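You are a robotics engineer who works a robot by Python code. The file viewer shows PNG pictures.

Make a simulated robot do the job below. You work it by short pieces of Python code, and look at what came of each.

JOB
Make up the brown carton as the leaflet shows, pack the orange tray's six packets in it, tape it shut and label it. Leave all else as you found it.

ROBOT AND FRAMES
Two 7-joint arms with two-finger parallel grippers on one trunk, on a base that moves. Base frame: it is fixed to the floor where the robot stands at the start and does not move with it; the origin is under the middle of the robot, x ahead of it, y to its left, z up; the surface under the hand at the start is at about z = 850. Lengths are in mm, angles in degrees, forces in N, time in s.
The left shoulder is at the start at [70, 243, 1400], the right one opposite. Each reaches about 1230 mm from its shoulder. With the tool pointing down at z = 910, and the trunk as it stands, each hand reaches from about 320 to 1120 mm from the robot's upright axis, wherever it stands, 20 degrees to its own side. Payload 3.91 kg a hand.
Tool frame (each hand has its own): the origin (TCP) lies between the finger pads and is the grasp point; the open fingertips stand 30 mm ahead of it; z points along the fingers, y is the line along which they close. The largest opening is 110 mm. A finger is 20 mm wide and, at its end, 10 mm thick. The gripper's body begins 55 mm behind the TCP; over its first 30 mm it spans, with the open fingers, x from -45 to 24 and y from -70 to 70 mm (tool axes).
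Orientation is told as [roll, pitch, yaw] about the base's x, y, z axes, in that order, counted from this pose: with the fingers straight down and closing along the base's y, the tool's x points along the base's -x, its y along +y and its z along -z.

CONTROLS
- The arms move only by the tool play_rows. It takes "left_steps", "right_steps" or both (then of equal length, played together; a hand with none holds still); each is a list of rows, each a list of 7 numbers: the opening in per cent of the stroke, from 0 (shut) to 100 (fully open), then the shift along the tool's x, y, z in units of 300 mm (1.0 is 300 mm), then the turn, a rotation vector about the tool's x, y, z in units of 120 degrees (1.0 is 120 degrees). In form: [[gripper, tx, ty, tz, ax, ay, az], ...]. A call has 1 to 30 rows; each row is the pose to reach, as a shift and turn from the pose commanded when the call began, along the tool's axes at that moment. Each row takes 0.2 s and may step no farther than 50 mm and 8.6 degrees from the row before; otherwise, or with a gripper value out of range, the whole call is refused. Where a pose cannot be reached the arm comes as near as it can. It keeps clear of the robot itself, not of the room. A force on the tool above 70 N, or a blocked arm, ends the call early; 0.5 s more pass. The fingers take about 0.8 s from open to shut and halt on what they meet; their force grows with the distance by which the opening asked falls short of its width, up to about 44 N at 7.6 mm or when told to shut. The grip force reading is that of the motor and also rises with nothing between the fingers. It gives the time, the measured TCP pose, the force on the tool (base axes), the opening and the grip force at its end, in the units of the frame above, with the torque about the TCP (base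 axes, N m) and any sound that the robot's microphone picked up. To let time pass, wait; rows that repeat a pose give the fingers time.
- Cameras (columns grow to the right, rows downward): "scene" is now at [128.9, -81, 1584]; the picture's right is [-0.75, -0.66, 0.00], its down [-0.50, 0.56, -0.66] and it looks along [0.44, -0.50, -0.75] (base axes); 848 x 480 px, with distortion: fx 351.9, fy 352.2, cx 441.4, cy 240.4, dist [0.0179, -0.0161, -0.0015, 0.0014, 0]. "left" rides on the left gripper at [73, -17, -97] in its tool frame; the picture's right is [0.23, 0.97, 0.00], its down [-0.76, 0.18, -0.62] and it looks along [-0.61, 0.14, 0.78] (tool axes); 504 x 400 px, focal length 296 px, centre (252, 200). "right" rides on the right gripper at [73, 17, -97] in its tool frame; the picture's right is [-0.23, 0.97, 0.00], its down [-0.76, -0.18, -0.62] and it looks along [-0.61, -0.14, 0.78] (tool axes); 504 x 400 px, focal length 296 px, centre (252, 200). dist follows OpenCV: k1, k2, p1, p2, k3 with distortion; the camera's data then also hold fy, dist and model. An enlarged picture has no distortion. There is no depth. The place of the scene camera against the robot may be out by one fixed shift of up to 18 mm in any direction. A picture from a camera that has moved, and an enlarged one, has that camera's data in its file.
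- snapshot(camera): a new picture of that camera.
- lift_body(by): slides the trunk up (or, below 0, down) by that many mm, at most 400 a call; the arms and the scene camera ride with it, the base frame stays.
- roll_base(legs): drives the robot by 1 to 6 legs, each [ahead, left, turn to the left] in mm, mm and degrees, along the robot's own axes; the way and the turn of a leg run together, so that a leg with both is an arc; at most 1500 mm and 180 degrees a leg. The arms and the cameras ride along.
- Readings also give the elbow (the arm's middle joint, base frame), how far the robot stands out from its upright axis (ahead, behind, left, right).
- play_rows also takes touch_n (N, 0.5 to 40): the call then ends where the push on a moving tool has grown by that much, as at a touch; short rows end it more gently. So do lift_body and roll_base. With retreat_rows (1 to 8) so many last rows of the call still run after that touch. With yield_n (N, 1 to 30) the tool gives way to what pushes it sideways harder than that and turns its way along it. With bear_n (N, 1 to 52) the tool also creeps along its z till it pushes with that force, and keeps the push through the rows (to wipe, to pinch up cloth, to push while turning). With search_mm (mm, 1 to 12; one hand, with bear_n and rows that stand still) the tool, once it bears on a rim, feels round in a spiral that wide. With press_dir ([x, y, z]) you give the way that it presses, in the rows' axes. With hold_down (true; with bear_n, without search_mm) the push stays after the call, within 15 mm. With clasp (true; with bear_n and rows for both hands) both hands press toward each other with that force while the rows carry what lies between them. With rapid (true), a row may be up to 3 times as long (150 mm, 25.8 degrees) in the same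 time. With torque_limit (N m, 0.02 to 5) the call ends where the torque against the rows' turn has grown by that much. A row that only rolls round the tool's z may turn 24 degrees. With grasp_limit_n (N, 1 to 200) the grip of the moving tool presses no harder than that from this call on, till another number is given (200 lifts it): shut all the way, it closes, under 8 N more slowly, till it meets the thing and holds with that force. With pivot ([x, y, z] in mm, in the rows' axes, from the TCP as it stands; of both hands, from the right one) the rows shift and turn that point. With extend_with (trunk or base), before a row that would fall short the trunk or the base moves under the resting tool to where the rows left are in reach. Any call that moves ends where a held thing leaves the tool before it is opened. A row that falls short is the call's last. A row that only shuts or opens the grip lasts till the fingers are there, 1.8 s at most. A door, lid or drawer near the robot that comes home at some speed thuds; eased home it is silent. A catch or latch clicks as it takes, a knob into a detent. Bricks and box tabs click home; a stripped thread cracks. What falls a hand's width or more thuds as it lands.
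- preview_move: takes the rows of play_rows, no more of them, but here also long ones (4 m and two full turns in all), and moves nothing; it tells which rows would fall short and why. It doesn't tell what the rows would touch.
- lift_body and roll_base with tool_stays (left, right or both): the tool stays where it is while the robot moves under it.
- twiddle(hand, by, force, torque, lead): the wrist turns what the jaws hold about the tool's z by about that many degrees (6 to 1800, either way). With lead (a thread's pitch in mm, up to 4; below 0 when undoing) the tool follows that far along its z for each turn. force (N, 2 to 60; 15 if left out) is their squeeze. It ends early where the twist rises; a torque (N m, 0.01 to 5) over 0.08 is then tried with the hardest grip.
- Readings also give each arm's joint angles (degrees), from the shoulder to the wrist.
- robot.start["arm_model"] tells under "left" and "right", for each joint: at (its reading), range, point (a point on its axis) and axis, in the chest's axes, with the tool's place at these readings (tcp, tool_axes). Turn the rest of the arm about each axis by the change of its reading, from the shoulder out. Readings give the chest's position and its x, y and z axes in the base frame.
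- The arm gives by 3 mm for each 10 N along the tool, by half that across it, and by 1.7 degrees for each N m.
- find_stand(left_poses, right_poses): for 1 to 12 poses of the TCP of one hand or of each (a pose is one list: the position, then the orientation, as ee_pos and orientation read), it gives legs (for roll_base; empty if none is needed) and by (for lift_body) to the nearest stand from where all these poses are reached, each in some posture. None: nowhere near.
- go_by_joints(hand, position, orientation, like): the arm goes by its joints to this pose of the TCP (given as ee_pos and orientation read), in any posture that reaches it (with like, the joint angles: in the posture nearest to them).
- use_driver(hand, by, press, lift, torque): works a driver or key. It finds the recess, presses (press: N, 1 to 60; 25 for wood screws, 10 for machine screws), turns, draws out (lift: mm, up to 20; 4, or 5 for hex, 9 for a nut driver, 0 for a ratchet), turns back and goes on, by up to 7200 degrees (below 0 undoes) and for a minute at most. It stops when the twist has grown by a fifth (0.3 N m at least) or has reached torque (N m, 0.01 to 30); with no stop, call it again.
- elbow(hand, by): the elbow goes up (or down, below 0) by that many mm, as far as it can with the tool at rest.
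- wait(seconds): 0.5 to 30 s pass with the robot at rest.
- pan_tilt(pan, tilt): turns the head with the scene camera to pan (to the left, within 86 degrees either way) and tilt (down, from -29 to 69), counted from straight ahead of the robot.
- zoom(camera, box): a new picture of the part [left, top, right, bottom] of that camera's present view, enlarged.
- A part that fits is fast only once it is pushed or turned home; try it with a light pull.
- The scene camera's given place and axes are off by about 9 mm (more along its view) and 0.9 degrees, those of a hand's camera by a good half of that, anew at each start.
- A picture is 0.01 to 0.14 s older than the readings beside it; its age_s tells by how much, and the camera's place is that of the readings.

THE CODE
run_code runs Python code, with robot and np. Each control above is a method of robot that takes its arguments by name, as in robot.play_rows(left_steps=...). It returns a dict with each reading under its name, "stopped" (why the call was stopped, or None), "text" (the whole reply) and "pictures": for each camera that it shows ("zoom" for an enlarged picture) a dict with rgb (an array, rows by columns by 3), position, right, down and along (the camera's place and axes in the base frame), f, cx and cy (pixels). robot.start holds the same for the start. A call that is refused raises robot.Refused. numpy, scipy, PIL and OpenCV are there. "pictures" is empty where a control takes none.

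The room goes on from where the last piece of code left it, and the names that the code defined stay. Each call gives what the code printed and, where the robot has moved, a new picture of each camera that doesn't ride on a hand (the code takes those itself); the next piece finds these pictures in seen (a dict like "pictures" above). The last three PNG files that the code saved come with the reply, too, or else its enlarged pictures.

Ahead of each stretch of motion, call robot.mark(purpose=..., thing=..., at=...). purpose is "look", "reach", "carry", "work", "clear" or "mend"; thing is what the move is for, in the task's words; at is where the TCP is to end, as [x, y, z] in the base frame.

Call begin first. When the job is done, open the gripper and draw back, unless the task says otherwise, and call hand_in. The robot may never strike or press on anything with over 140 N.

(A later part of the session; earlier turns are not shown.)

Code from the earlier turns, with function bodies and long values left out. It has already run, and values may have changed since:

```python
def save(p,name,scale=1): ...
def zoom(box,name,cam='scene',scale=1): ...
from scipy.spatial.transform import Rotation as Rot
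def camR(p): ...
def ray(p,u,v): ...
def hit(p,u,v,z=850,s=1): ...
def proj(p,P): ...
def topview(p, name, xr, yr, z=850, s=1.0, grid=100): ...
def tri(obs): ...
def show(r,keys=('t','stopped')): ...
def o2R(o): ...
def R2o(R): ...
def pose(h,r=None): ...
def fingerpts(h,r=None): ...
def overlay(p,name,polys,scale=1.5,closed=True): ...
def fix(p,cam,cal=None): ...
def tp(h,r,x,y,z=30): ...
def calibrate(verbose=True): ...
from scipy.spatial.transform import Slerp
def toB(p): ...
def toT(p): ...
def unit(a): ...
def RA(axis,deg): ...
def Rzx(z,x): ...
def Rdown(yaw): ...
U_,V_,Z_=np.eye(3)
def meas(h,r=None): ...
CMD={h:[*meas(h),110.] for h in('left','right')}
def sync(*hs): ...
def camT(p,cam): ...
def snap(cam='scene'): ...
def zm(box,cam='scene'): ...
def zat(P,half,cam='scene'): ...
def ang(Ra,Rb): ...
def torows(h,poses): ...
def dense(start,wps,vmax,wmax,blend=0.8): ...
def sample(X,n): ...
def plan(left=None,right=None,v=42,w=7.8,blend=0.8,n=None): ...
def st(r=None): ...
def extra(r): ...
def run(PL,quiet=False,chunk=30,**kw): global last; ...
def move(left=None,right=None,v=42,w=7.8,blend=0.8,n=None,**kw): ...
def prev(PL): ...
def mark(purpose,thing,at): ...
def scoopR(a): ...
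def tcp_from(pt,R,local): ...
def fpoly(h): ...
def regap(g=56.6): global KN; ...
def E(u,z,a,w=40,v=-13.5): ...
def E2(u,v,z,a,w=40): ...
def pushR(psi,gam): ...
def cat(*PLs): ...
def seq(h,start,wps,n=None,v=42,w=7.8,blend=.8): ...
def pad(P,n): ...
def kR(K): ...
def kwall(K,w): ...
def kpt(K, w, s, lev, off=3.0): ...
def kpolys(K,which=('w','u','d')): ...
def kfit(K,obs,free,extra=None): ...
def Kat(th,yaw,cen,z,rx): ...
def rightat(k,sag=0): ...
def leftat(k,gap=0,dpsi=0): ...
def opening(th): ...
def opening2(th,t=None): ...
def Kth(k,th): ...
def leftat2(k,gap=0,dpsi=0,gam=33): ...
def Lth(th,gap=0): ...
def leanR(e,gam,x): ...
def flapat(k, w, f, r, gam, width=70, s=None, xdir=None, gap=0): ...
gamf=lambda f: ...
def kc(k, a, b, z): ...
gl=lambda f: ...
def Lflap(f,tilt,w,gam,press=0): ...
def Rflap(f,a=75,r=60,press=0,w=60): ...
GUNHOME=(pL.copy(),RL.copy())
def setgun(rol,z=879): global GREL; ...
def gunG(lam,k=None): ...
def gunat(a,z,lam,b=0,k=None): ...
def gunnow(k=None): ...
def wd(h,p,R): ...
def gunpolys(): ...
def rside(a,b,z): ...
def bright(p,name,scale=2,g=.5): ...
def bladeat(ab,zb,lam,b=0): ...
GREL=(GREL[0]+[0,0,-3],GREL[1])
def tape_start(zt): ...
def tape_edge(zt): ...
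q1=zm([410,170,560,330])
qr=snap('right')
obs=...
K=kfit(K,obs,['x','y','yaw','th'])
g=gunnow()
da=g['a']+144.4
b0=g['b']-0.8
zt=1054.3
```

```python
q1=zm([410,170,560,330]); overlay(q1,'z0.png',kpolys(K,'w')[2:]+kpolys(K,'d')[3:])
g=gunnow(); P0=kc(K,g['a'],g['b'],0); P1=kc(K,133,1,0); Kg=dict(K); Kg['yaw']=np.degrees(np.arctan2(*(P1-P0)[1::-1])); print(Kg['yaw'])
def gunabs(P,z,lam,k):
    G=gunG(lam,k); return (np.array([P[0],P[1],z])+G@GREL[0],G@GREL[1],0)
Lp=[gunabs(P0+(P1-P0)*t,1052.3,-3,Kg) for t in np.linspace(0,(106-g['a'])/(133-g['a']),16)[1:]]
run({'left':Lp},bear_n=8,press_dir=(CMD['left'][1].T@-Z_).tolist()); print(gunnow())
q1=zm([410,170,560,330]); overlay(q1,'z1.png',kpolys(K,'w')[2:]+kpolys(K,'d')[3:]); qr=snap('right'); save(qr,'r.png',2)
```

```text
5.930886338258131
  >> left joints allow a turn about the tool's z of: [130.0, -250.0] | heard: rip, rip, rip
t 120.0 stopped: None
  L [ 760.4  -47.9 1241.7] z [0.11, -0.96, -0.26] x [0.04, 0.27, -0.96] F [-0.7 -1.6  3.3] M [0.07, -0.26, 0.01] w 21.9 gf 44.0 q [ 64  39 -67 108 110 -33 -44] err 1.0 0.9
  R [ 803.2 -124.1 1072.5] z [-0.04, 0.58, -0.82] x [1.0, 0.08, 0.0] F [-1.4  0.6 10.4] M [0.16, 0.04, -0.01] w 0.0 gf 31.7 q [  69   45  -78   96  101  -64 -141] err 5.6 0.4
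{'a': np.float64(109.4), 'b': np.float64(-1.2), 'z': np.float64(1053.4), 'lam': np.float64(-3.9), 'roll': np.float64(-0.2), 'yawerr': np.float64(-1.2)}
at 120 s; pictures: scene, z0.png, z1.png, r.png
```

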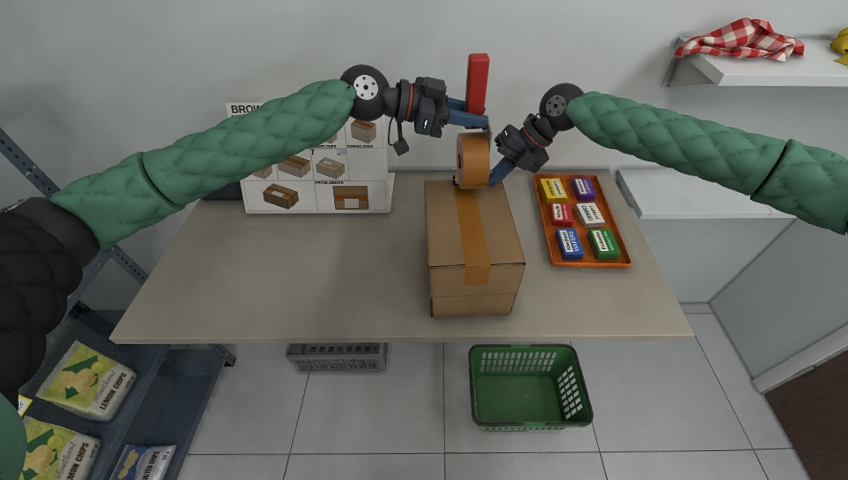

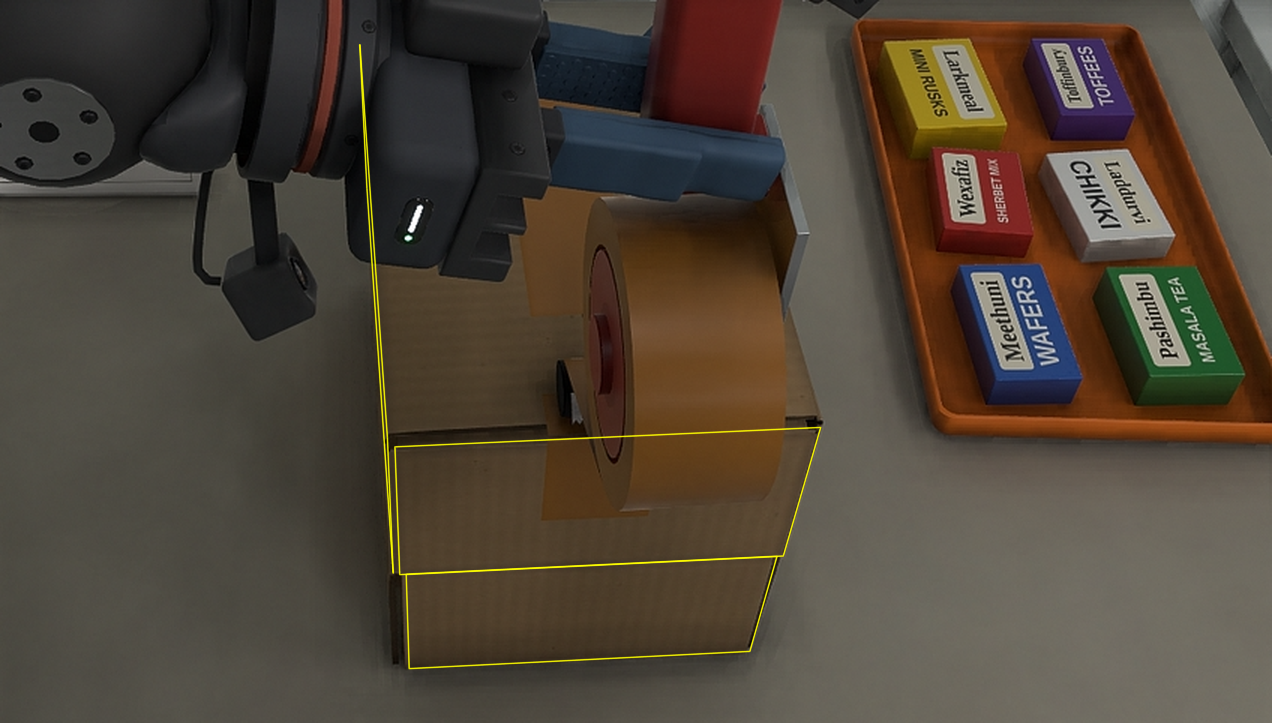

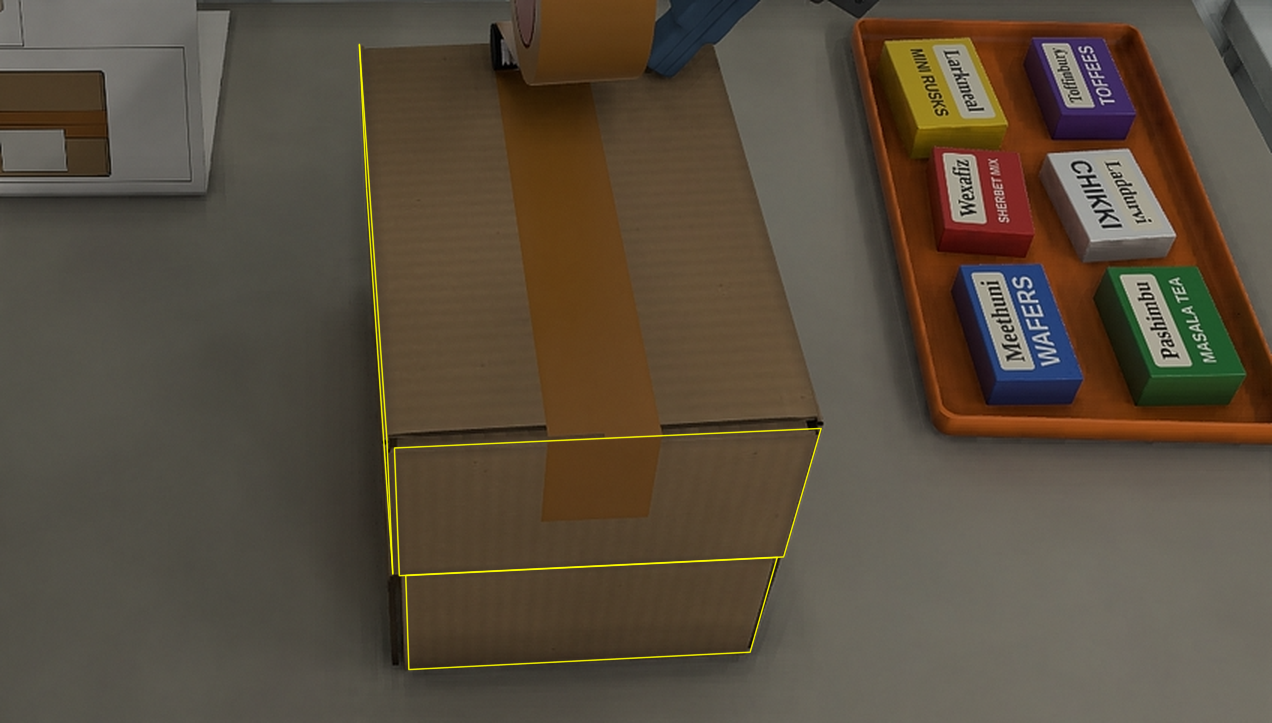

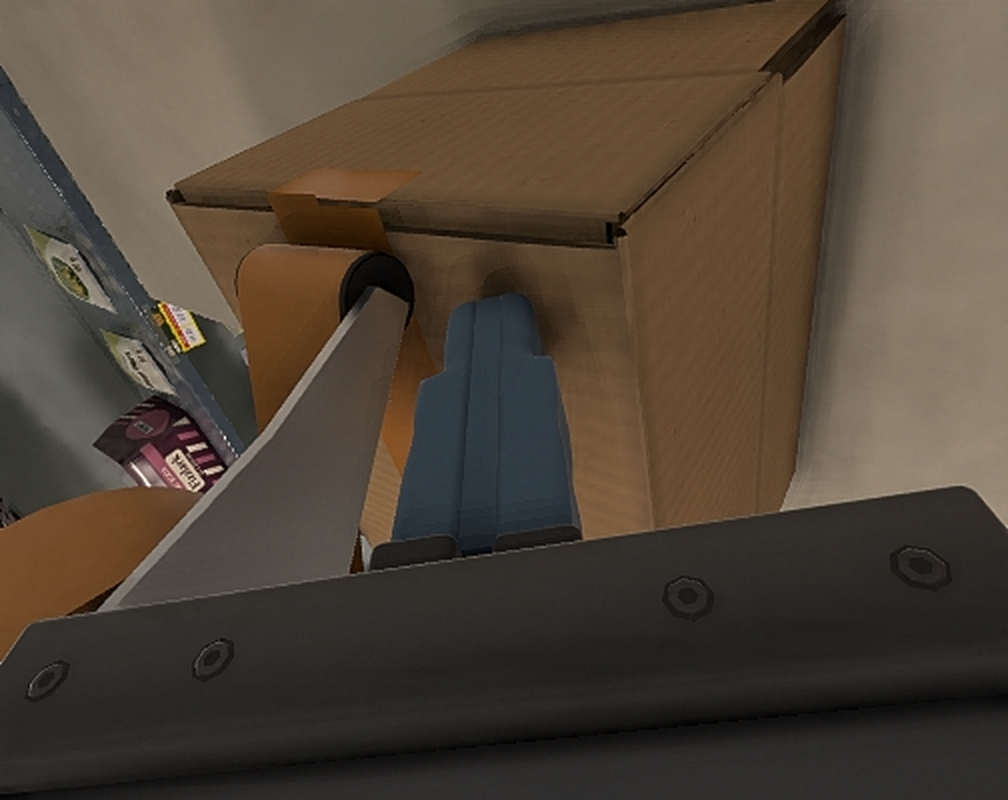

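```python
sync('left')
Lp=[gunat(a,z,l,-1) for a,z,l in((114,1053.5,3),(119,1054,10),(124,1054.5,17.5),(128,1054.5,25),(131.5,1053.5,32.5),(134,1051,40),(135.5,1047,47),(135.5,1042,53),(135.5,1036,58),(135.5,1030,58))]
mark('work','tape gun',gunat(135,995,58)[0])
run({'left':Lp}); print(gunnow())
qz=zm([120,0,300,143],'right'); qb=bright(qz,'r.png')
```

```text
>> left joints allow a turn about the tool's z of: [150.0, -200.0]
t 122.4 stopped: None
  L [ 980.7  -27.6 1166.2] z [-0.15, -0.98, -0.13] x [-0.86, 0.2, -0.47] F [18.1  2.8 20.7] M [-0.23, 1.29, 0.07] w 22.1 gf 44.2 q [ 65  18 -61  56 141 -69 -24] err 9.7 2.7
  R [ 802.3 -124.9 1071.6] z [-0.05, 0.58, -0.82] x [1.0, 0.08, -0.01] F [-7.8 -1.3 10.8] M [0.04, 0.24, 0.11] w 0.0 gf 31.9 q [  69   45  -78   97  101  -64 -141] err 5.4 0.5
{'a': np.float64(134.8), 'b': np.float64(0.8), 'z': np.float64(1044.6), 'lam': np.float64(60.7), 'roll': np.float64(-0.2), 'yawerr': np.float64(-0.3)}
at 122 s; pictures: scene, r.png
```

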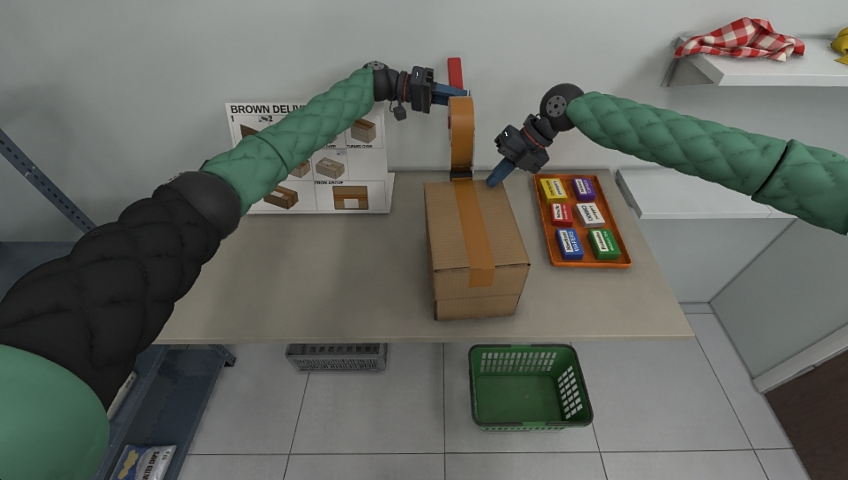

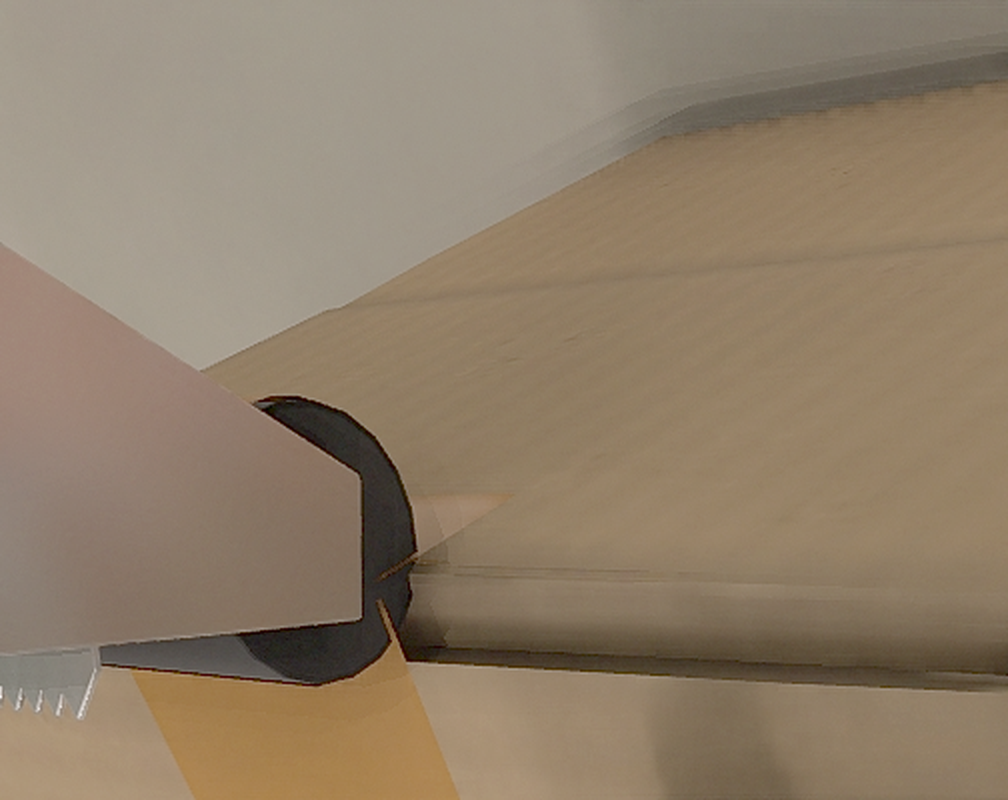

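```python
Lp=[gunat(a,z,l,-1) for a,z,l in((137,1036,58),(139.5,1039,58),(140.5,1037,58),(139.5,1033,58),(138,1029,58))]
run({'left':Lp}); print(gunnow())
qz=zm([120,0,300,143],'right'); qb=bright(qz,'r.png')
```

```text
>> left joints allow a turn about the tool's z of: [150.0, -200.0]
t 123.6 stopped: None
  L [ 977.7  -31.1 1155.4] z [-0.14, -0.98, -0.15] x [-0.83, 0.2, -0.52] F [ 3.4  0.3 -4.1] M [0.05, -0.64, 0.09] w 21.8 gf 43.9 q [ 64  19 -61  57 139 -68 -26] err 2.3 0.7
  R [ 802.  -124.  1073.2] z [-0.05, 0.58, -0.82] x [1.0, 0.08, -0.0] F [-4.3  0.8 11. ] M [0.13, 0.13, 0.08] w 0.0 gf 31.9 q [  69   45  -78   97  101  -64 -140] err 6.0 0.4
{'a': np.float64(138.5), 'b': np.float64(-1.7), 'z': np.float64(1025.6), 'lam': np.float64(57.5), 'roll': np.float64(0.3), 'yawerr': np.float64(-0.4)}
at 124 s; pictures: scene, r.png
```

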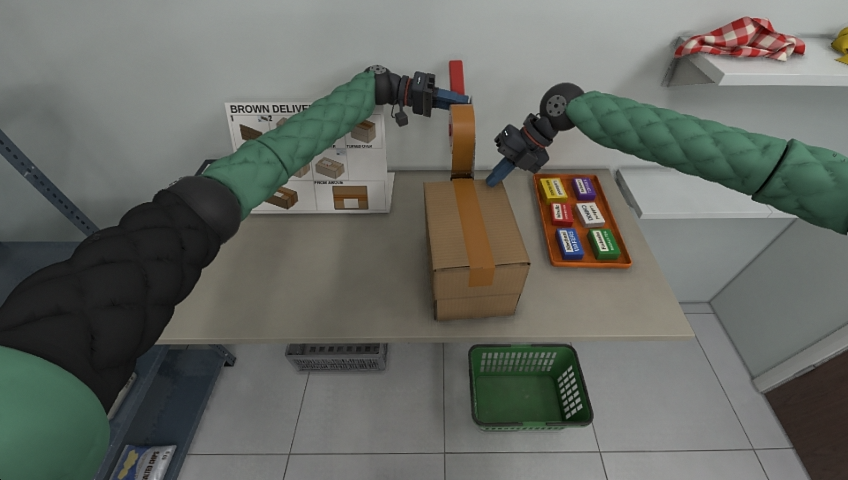

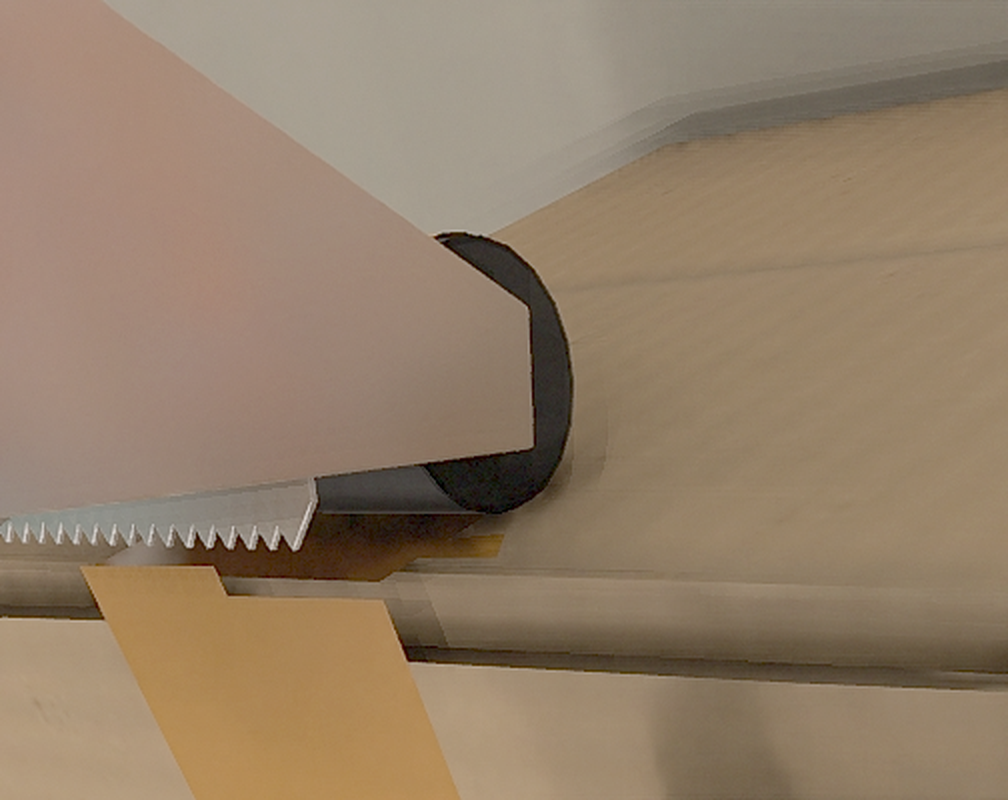

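```python
dd=RA(Z_,K['yaw'])@U_
run({'left':[gunat(a,z,58,-1) for a,z in((135.5,1029),(134,1028),(134,1025),(134,1021),(134,1017))]}); print(gunnow())
qz=zm([120,0,300,143],'right'); qb=bright(qz,'r.png')
```

```text
>> left joints allow a turn about the tool's z of: [150.0, -210.0] | heard: rip
t 124.9 stopped: None
  L [ 975.6  -30.6 1142.7] z [-0.14, -0.98, -0.15] x [-0.83, 0.2, -0.52] F [ 4.7  0.9 -4.5] M [0.14, -0.98, 0.13] w 21.9 gf 43.6 q [ 64  19 -61  57 138 -68 -27] err 3.2 1.2
  R [ 801.9 -123.9 1073.1] z [-0.05, 0.58, -0.82] x [1.0, 0.08, -0.0] F [-6.7 -1.1 12. ] M [0.04, 0.2, 0.09] w 0.0 gf 31.4 q [  69   45  -78   97  101  -64 -141] err 5.9 0.5
{'a': np.float64(137.6), 'b': np.float64(-1.5), 'z': np.float64(1011.6), 'lam': np.float64(57.0), 'roll': np.float64(0.3), 'yawerr': np.float64(-0.6)}
at 125 s; pictures: scene, r.png
```

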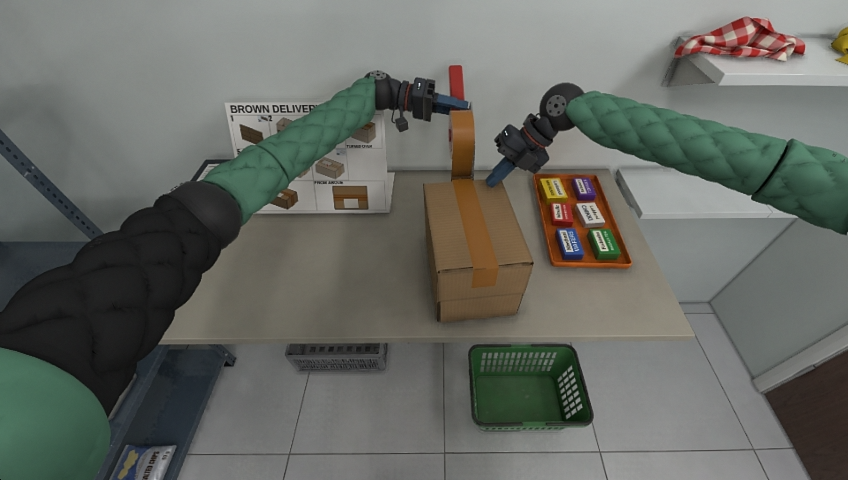

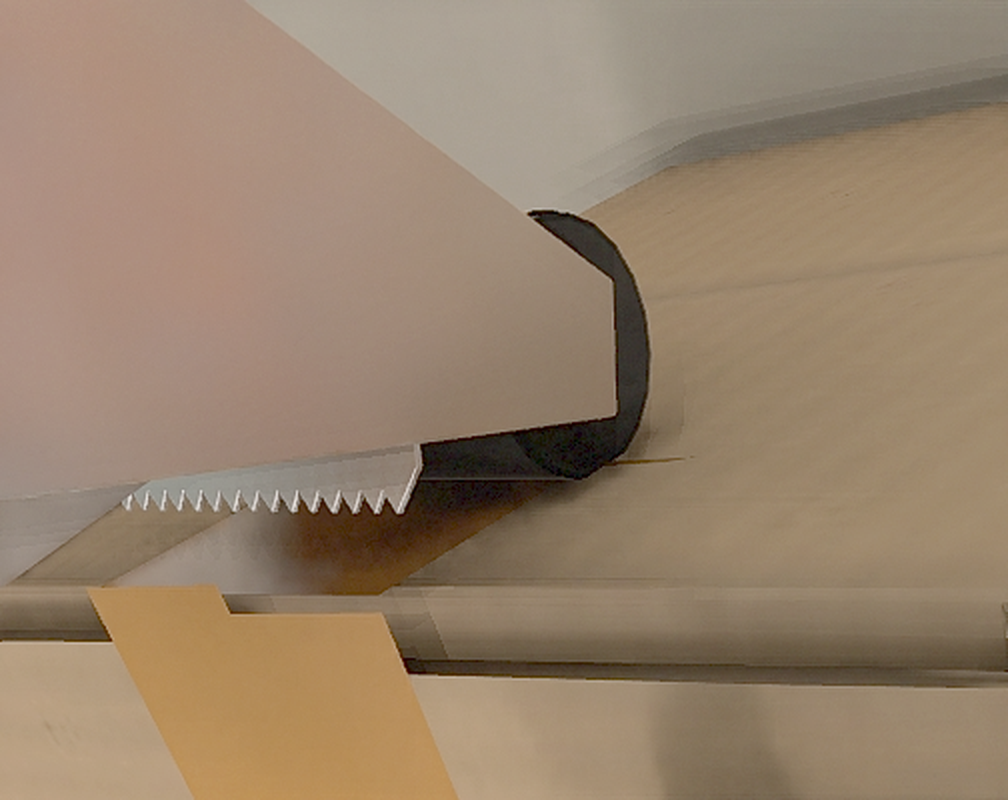

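```python
Lp=[gunat(a,z,58,-1) for a,z in((133.5,1012),(133.3,1006),(133,1000),(133,995))]
Rp=[(CMD['right'][0]+[0,0,-3],CMD['right'][1],0)]*4
run({'left':Lp,'right':Rp}); print(gunnow())
qz=zm([120,0,300,143],'right'); qb=bright(qz,'r.png')
```

```text
>> left joints allow a turn about the tool's z of: [150.0, -210.0] | right joints allow a turn about the tool's z of: [350.0, -30.0] | heard: rip
t 126.1 stopped: None
  L [ 974.4  -29.8 1120.1] z [-0.14, -0.98, -0.15] x [-0.83, 0.2, -0.52] F [ 4.8  0.9 -4. ] M [0.1, -0.98, 0.05] w 21.9 gf 43.2 q [ 62  18 -60  56 138 -68 -28] err 3.9 1.2
  R [ 801.1 -124.4 1072.7] z [-0.05, 0.58, -0.81] x [1.0, 0.09, -0.0] F [-6.6 -0.4 15.6] M [0.18, 0.2, 0.18] w 0.0 gf 31.7 q [  69   45  -78   97  101  -64 -141] err 8.5 0.8
{'a': np.float64(136.5), 'b': np.float64(-0.6), 'z': np.float64(989.0), 'lam': np.float64(57.0), 'roll': np.float64(0.3), 'yawerr': np.float64(-0.6)}
at 126 s; pictures: scene, r.png
```

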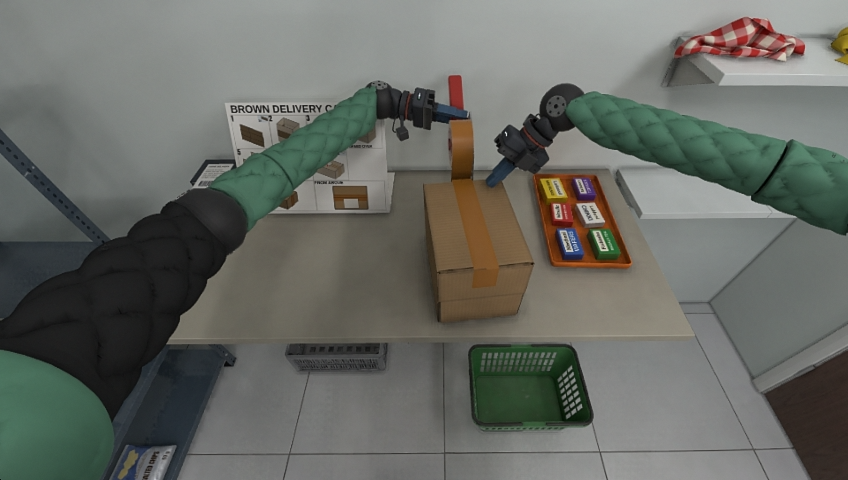

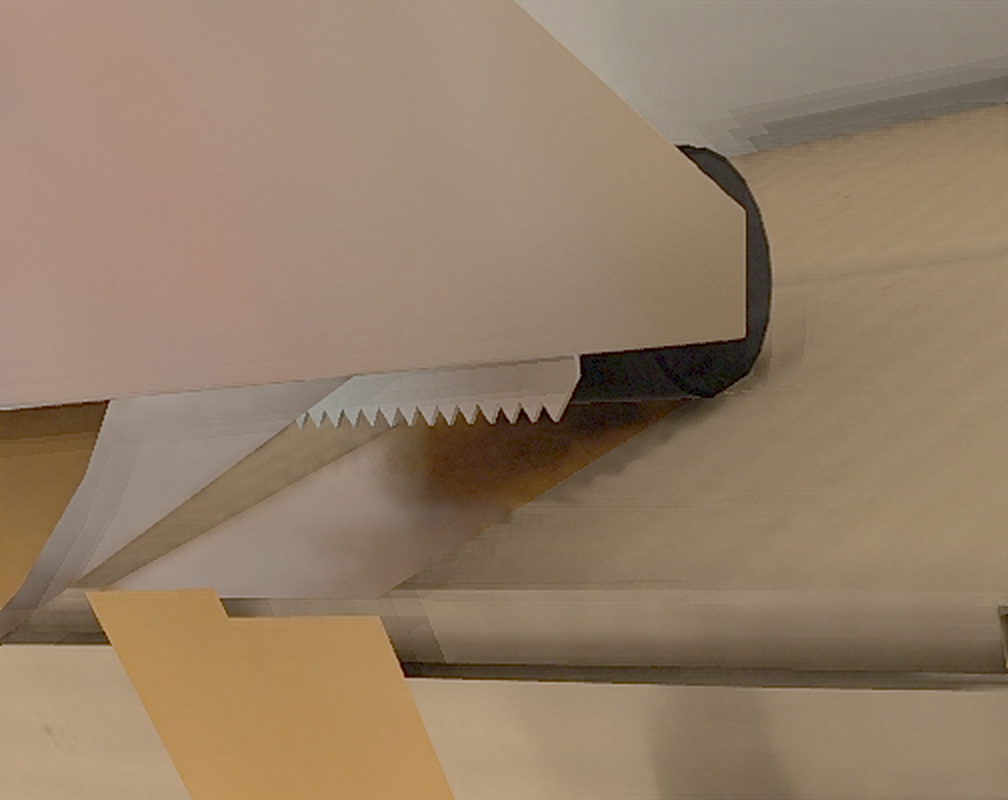

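```python
r=run({'left':[gunat(134.5,994,51,-1),gunat(135.5,994,45,-1),gunat(136.5,994,39,-1),bladeat(125,1018.5,34,-1)]}); print(gunnow())
if 'snap' not in r['text']:
    r=run({'left':[bladeat(124,1018.5,29,-1)]}); print(gunnow())
qz=zm([120,0,300,143],'right'); qb=bright(qz,'r.png')
```

```text
>> left joints allow a turn about the tool's z of: [140.0, -220.0] | heard: snap
t 127.3 stopped: None
  L [ 914.2  -35.4 1167.5] z [-0.06, -0.97, -0.22] x [-0.55, 0.22, -0.81] F [ 4.3  0.1 -3.8] M [0.06, -0.68, 0.13] w 21.9 gf 43.3 q [ 61  26 -60  75 130 -56 -38] err 3.5 1.1
  R [ 800.9 -124.6 1072.8] z [-0.05, 0.58, -0.81] x [1.0, 0.08, -0.0] F [-6.  -1.2 15.7] M [0.14, 0.17, 0.06] w 0.0 gf 32.3 q [  69   45  -78   97  101  -64 -141] err 8.7 0.7
{'a': np.float64(141.2), 'b': np.float64(-1.7), 'z': np.float64(990.0), 'lam': np.float64(33.2), 'roll': np.float64(-0.0), 'yawerr': np.float64(-0.7)}
at 127 s; pictures: scene, r.png
```

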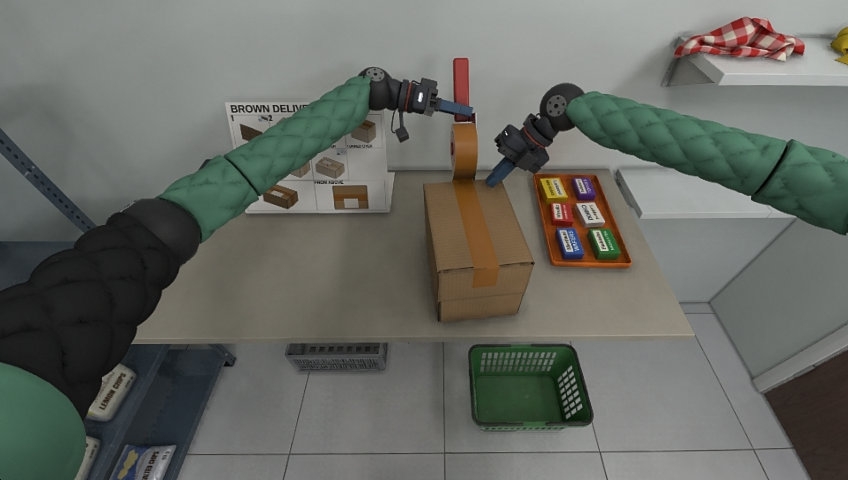

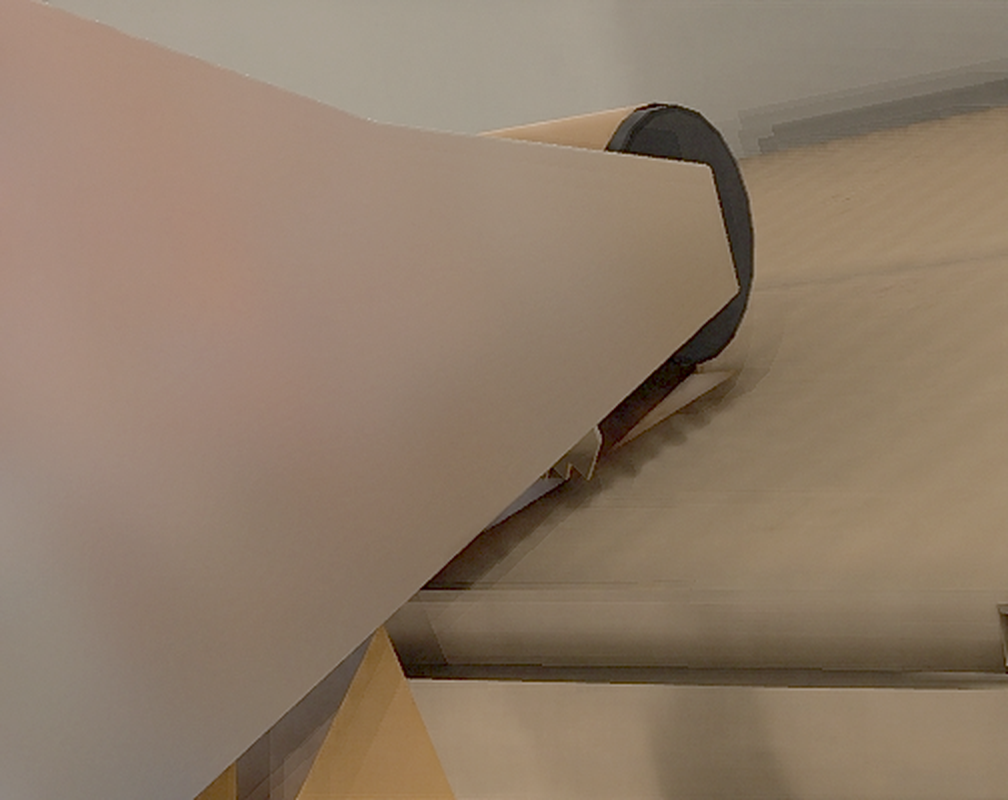

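```python
def gun_home_path(first):
    ph,Rh_=GUNHOME; Ra=first[-1][1]; sl=Slerp([0,1],Rot.from_matrix([Ra,Rh_]))
    return first+[(np.array([840,270,1170.]),sl(.45).as_matrix()),(ph+[4,-8,110],sl(.95).as_matrix()),(ph+[0,0,16],Rh_)]
Lp=seq('left',CMD['left'],gun_home_path([gunat(166,996,33,0),gunat(178,1040,22,110)]),blend=.7)
prev({'left':Lp})
for p,R,w in Lp[::2]:
    G=R@GREL[1].T; o=p-G@GREL[0]; print(np.round(o),np.round(o+G@[105,-60,0]),'handle end',np.round(o+G@[292,-32,0]),'wrist',np.round(p-190*R[:,2]))
```

```text
21 rows; every row is in reach
[849. -40. 997.] [ 856.  -40. 1118.] handle end [ 981.  -30. 1259.] wrist [ 939.  155. 1217.]
[ 865.   16. 1019.] [ 860.   16. 1140.] handle end [ 969.   24. 1293.] wrist [ 932.  209. 1248.]
[ 853.   93. 1035.] [ 843.   85. 1155.] handle end [ 946.   87. 1313.] wrist [ 903.  273. 1279.]
[ 806.  179. 1029.] [ 814.  149. 1146.] handle end [ 937.  138. 1288.] wrist [ 870.  321. 1295.]
[ 756.  260. 1030.] [ 785.  211. 1137.] handle end [ 929.  193. 1258.] wrist [ 843.  360. 1307.]
[ 709.  328. 1032.] [ 758.  266. 1123.] handle end [ 920.  247. 1219.] wrist [ 825.  390. 1310.]
[ 668.  370. 1017.] [ 738.  300. 1088.] handle end [ 913.  287. 1157.] wrist [ 817.  398. 1285.]
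[ 633.  400. 1002.] [ 720.  330. 1049.] handle end [ 904.  329. 1092.] wrist [ 816.  402. 1249.]
[604. 422. 988.] [ 704.  357. 1009.] handle end [ 892.  374. 1027.] wrist [ 821.  407. 1205.]
[590. 430. 943.] [696. 372. 948.] handle end [882. 403. 952.] wrist [ 827.  409. 1139.]
[587. 430. 898.] [694. 375. 898.] handle end [880. 410. 898.] wrist [ 829.  408. 1086.]
at 127 s; pictures: scene
```

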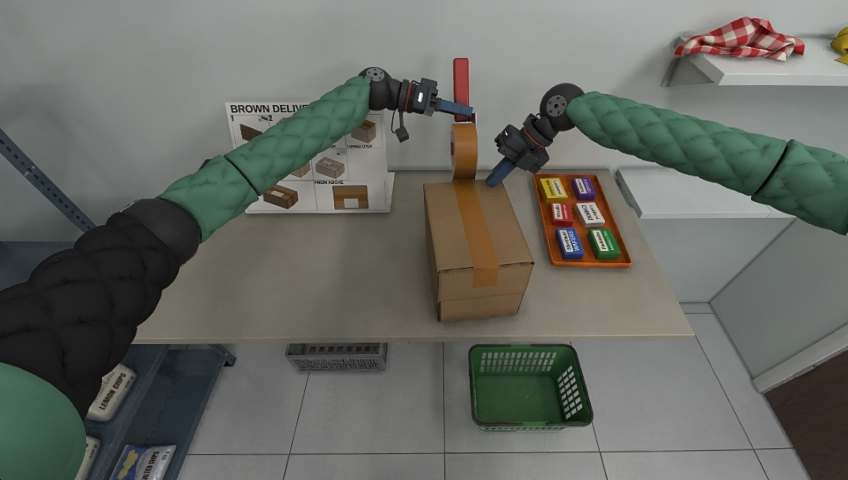

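```python
mark('carry','tape gun',GUNHOME[0])
run({'left':Lp},quiet=True); sync('left')
qz=zm([110,0,310,159],'right'); qb=bright(qz,'r.png')
move(left=[(GUNHOME[0]+[0,0,-4],GUNHOME[1])],v=4,blend=0,touch_n=4)
```

```text
>> left joints allow a turn about the tool's z of: [200.0, -130.0]
  >> left joints allow a turn about the tool's z of: [200.0, -130.0] | stopped in row 6 (left hand): the force on the tool changed by as much as was asked; the commanded pose now lies on the row's line, as far along as the tool got
t 134.5 stopped: stopped in row 6 (left hand): the force on the tool changed by as much as was asked; the commanded pose now lies on the row's line, as far along as the tool got
  L [777.6 405.2 885.7] z [-0.27, -0.01, -0.96] x [-0.96, -0.04, 0.27] F [-0.2 -0.5 -4.9] M [0.1, -0.29, -0.02] w 21.9 gf 44.1 q [ 70  50 -95  82  88 -80  34] err 0.0 0.0
  R [ 803.3 -122.  1074.2] z [-0.05, 0.58, -0.82] x [1.0, 0.08, -0.0] F [-0.4 -0.1  3.4] M [0.04, 0.04, 0.02] w 0.0 gf 32.0 q [  69   45  -78   97  101  -64 -141] err 9.2 0.4
at 134 s; pictures: scene, r.png
```

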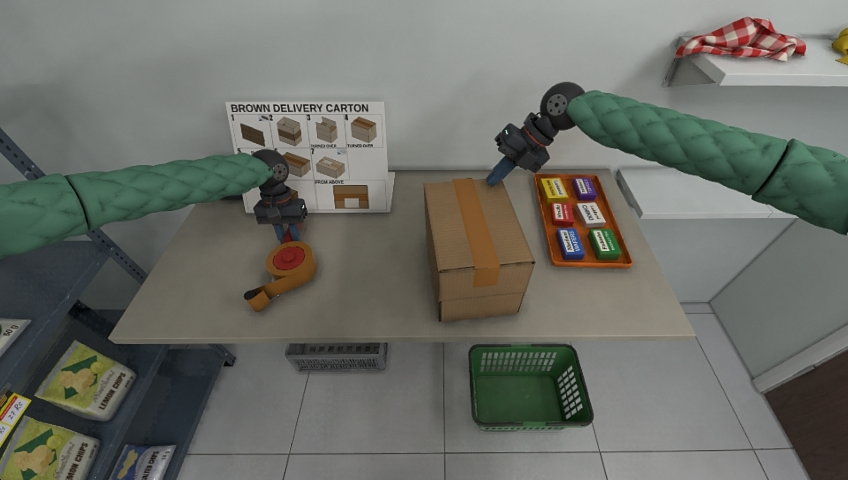

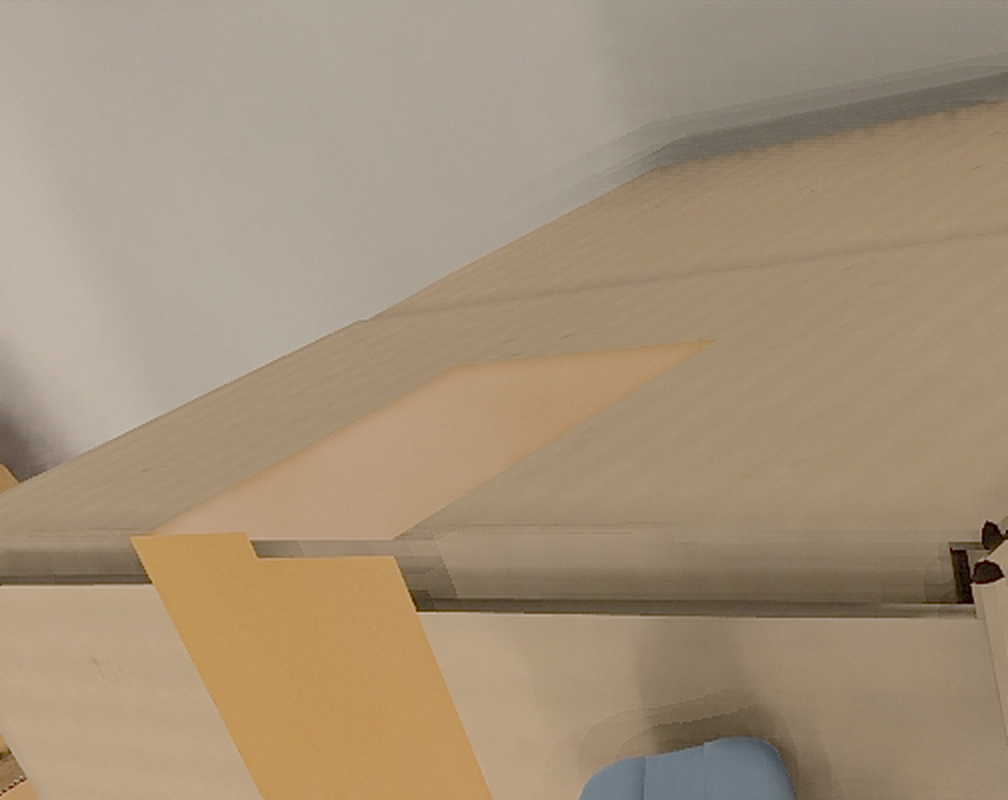

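```python
q1=zm([410,170,560,330]); save(q1,'z1.png',1.5); qr=snap('right'); save(qr,'r.png',2)
```

```text
at 134 s; pictures: z1.png, r.png
```

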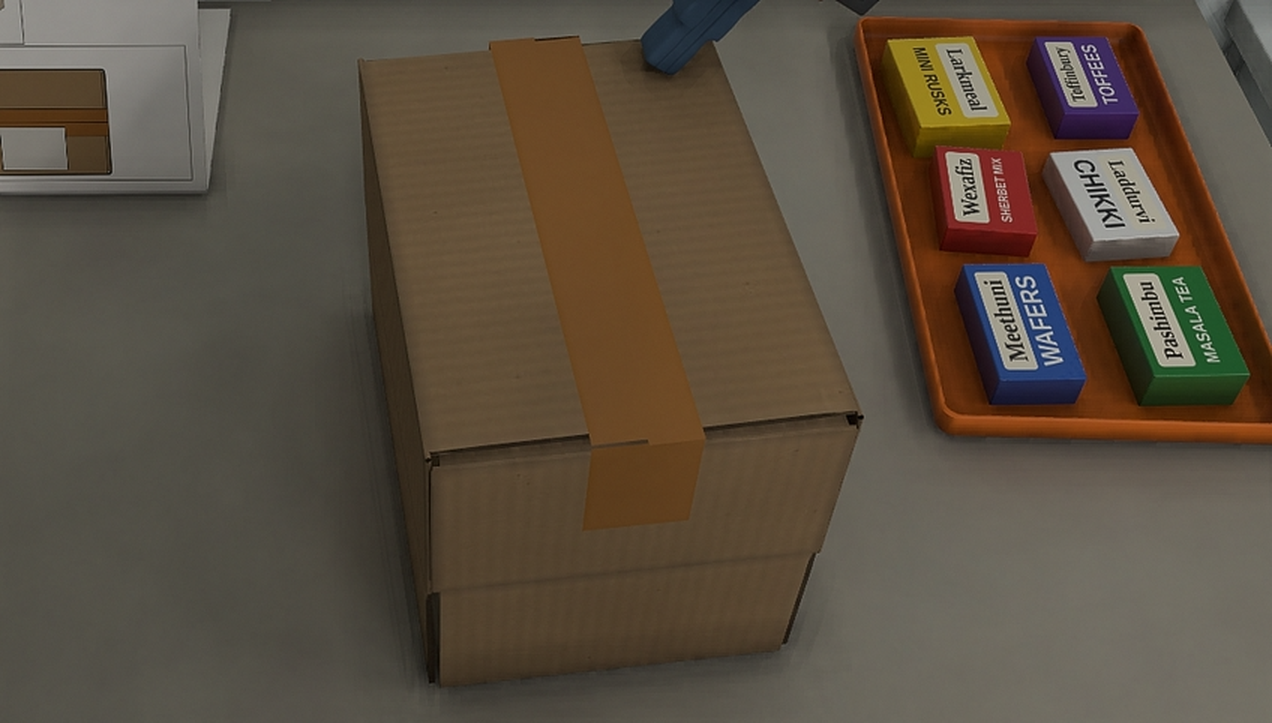

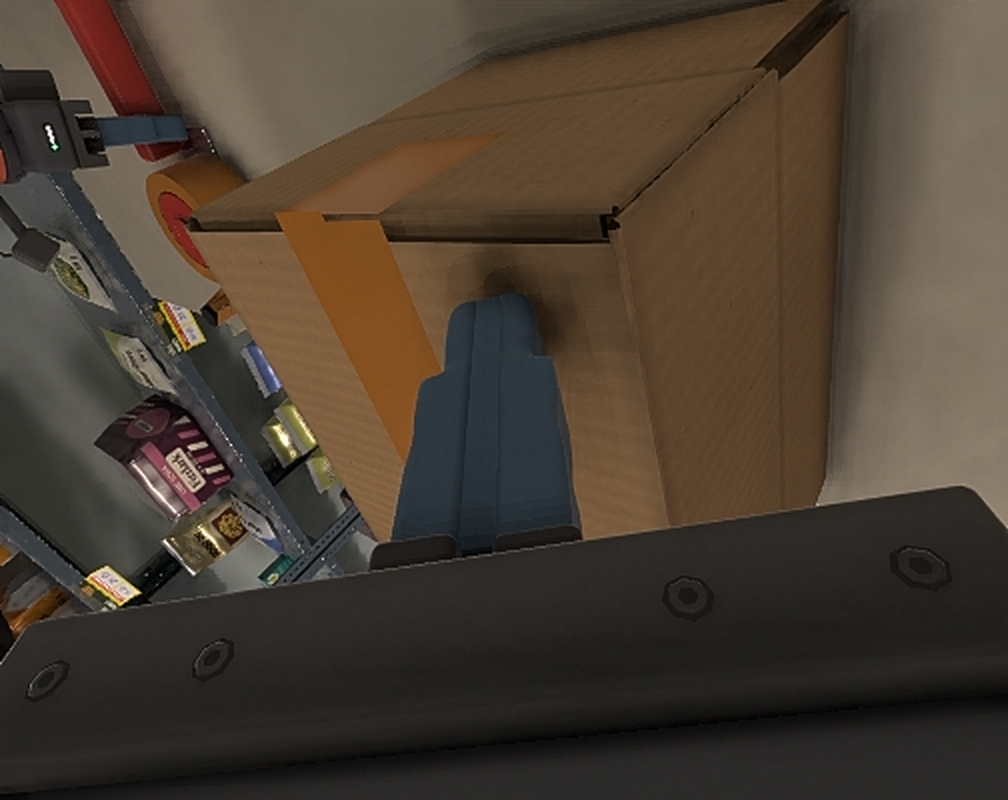

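```python
obs=[(q1,(442,687),1.5,('CD',-3,-2)),(q1,(781,650),1.5,('CD',3,-2)),(q1,(431,468),1.5,('CD',-.01,1)),(q1,(859,425),1.5,('CD',0,1)),(q1,(432,594),1.5,('CD',-.01,-1)),(q1,(815,552),1.5,('CD',0,-1)),(q1,(358,60),1.5,('DA',-.01,1)),
(qr,(187,222),2,('DA',-.01,1)),(qr,(621,228),2,('BC',0,1)),(qr,(776,72),2,('BC',0,-1))]
K=kfit(K,obs,['x','y','yaw','th']); C0=kc(K,0,0,0); print(C0)
ZC=956.   # clasp line, 18 mm from the open side's crease
def clasp(s,c,yaw,rho,delta,gap=0,w=90):
    Y=RA(Z_,yaw); n=Y@V_; R=RA(n,rho)@Rzx(-s*n,-Z_)
    R=R@RA([0,1,0],delta)   # + tips the fingers toward the tool's x
    tip=np.asarray(c,float)+s*n*(93+gap+10*abs(np.sin(np.radians(delta))))
    return (tip-30*R[:,2],R,w)
C1=np.array([660,-95,850+(1046-ZC)])
def flip(t):
    c0=np.array([C0[0],C0[1],ZC]); rho=180*np.clip((t-.1)/.8,0,1); r_=np.radians(rho)
    c=c0+(C1-c0)*np.clip((t-.1)/.8,0,1)
    low=max(133*abs(np.sin(r_))+106*np.cos(r_),133*abs(np.sin(r_))-90*np.cos(r_))
    env=np.interp(t,[0,.1,.2,.3,.7,.8,.9,1],[ZC,ZC+30,1020,1038,1030,1005,C1[2]+32,C1[2]+10])
    c[2]=env; yaw=K['yaw']*(1-np.clip((t-.1)/.8,0,1)); delta=np.interp(rho,[0,60,120,180],[18,0,0,-18])
    return c,yaw,rho,delta,env-low-850
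ts=np.linspace(0,1,31)
print(np.round([flip(t)[4] for t in ts]))
sync()
c,yaw,rho,de,_=flip(0)
La=[(CMD['left'][0]+[0,0,-1],None,22),(CMD['left'][0]+[0,0,-1],None,50),(CMD['left'][0]+[12,0,60],None,60),(clasp(1,c+[20,0,60],yaw,0,45,140)[0],clasp(1,c,yaw,0,45)[1],90),clasp(1,c,yaw,0,de,40),clasp(1,c,yaw,0,de,10)]
Ra=[(CMD['right'][0]+[0,-8,25],),(clasp(-1,c+[60,0,110],yaw,0,40,45)[0],clasp(-1,c,yaw,-40,40)[1],60),clasp(-1,c+[0,0,10],yaw,0,de,30),clasp(-1,c,yaw,0,de,10)]
PLa=plan(left=La,right=Ra,blend=.6); prev(PLa)
allL=PLa['left'][::3]+[clasp(1,*flip(t)[:4]) for t in ts[::2]]; allR=PLa['right'][::3]+[clasp(-1,*flip(t)[:4]) for t in ts[::2]]
prev({'left':allL,'right':allR})
print(clasp(1,c,yaw,0,de)[1].round(2).tolist())
```

```text
{'x': np.float64(831.8), 'y': np.float64(-133.8), 'yaw': np.float64(7.9), 'th': np.float64(89.1)}
res [-0.8 -0.1 -0.8 -0.9  1.  -0.4 -0.7 -0.5  0.9  0.1  0.4  0.3  0.1 -1.7 -0.4  1.9 -1.1  1.   0.7  0.4]
[691.9 -62.1   0. ]
[ 0. 10. 20. 30. 25. 22. 21. 18. 17. 19. 17. 18. 23. 29. 39. 51. 40. 31. 25. 21. 20. 22. 19. 19. 21. 23. 26. 32. 25. 17. 10.]
22 rows; every row is in reach
24 rows; right hand would fall short: row 17 (row 17: joint 7 at its end (1 is at the shoulder); short by 3.0 mm and 136.0 degrees; another posture of the arm reaches the last pose; with extend_with the robot looks for a place from which the rows are in reach)
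[[-0.04, 0.99, 0.13], [0.31, 0.14, -0.94], [-0.95, 0.0, -0.31]]
at 134 s; pictures: scene
```

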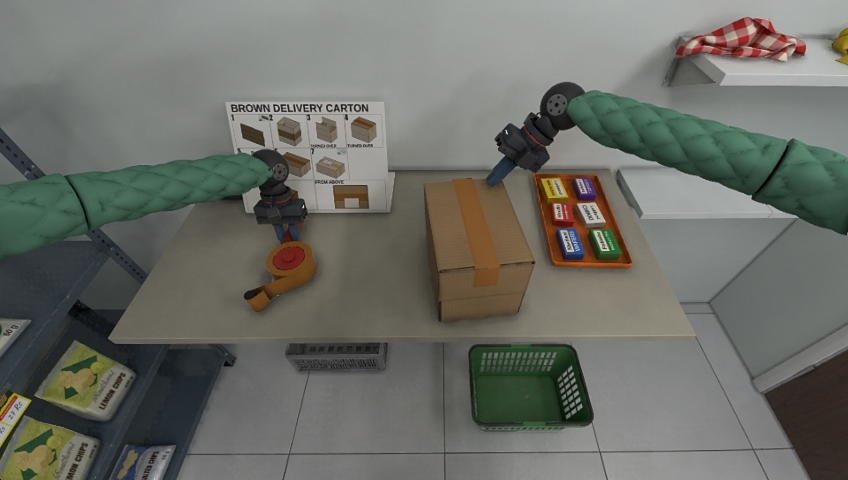

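```python
def torows(h,poses):
    p0,Rc,_=CMD[h]; out=[]; pv=np.zeros(3)
    for p,R,w in poses:
        rv=np.degrees(Rot.from_matrix(Rc.T@R).as_rotvec()); a=np.linalg.norm(rv)
        if a>1e-6:
            alt=rv*(1-360/a)
            if np.linalg.norm(alt-pv)<np.linalg.norm(rv-pv): rv=alt
        pv=rv; out.append([float(np.clip(w/1.1,0,100)),*(Rc.T@(p-p0)/300).tolist(),*(rv/120).tolist()])
    return out
prev({'left':allL,'right':allR})
CMD['left'][2]=0
Lp=[(CMD['left'][0]+[0,0,-1.5],CMD['left'][1],0),(CMD['left'][0]+[0,0,-1.5],CMD['left'][1],35),(CMD['left'][0]+[0,0,-1.5],CMD['left'][1],50)]
mark('clear','tape gun',CMD['left'][0]+[12,0,60])
run({'left':Lp},quiet=True)
mark('reach','brown carton',La[-1][0])
PLa=plan(left=La[2:],right=Ra,blend=.6)
run(PLa)
q1=zm([380,170,590,330]); overlay(q1,'z1.png',fpoly('left')+fpoly('right')+kpolys(K,'w'))
```

```text
24 rows; every row is in reach
  >> left joints allow a turn about the tool's z of: [200.0, -130.0]
  >> left joints allow a turn about the tool's z of: [110.0, -270.0] | right joints allow a turn about the tool's z of: [280.0, -90.0]
t 140.8 stopped: None
  L [673.1  72.7 964.7] z [0.13, -0.94, -0.31] x [-0.04, 0.31, -0.95] F [0.1 0.  0.2] M [-0.02, -0.01, -0.02] w 89.7 gf 0.1 q [ 41  49 -69 107 123 -28 -75] err 1.6 0.1
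  R [ 709.6 -197.2  962.7] z [-0.13, 0.94, -0.31] x [0.04, -0.3, -0.95] F [-0.   0.2 -0.5] M [0.0, -0.05, 0.0] w 89.4 gf 0.1 q [ 48  54 -72  94 143 -56 -97] err 3.2 0.2
at 141 s; pictures: scene, z1.png
```

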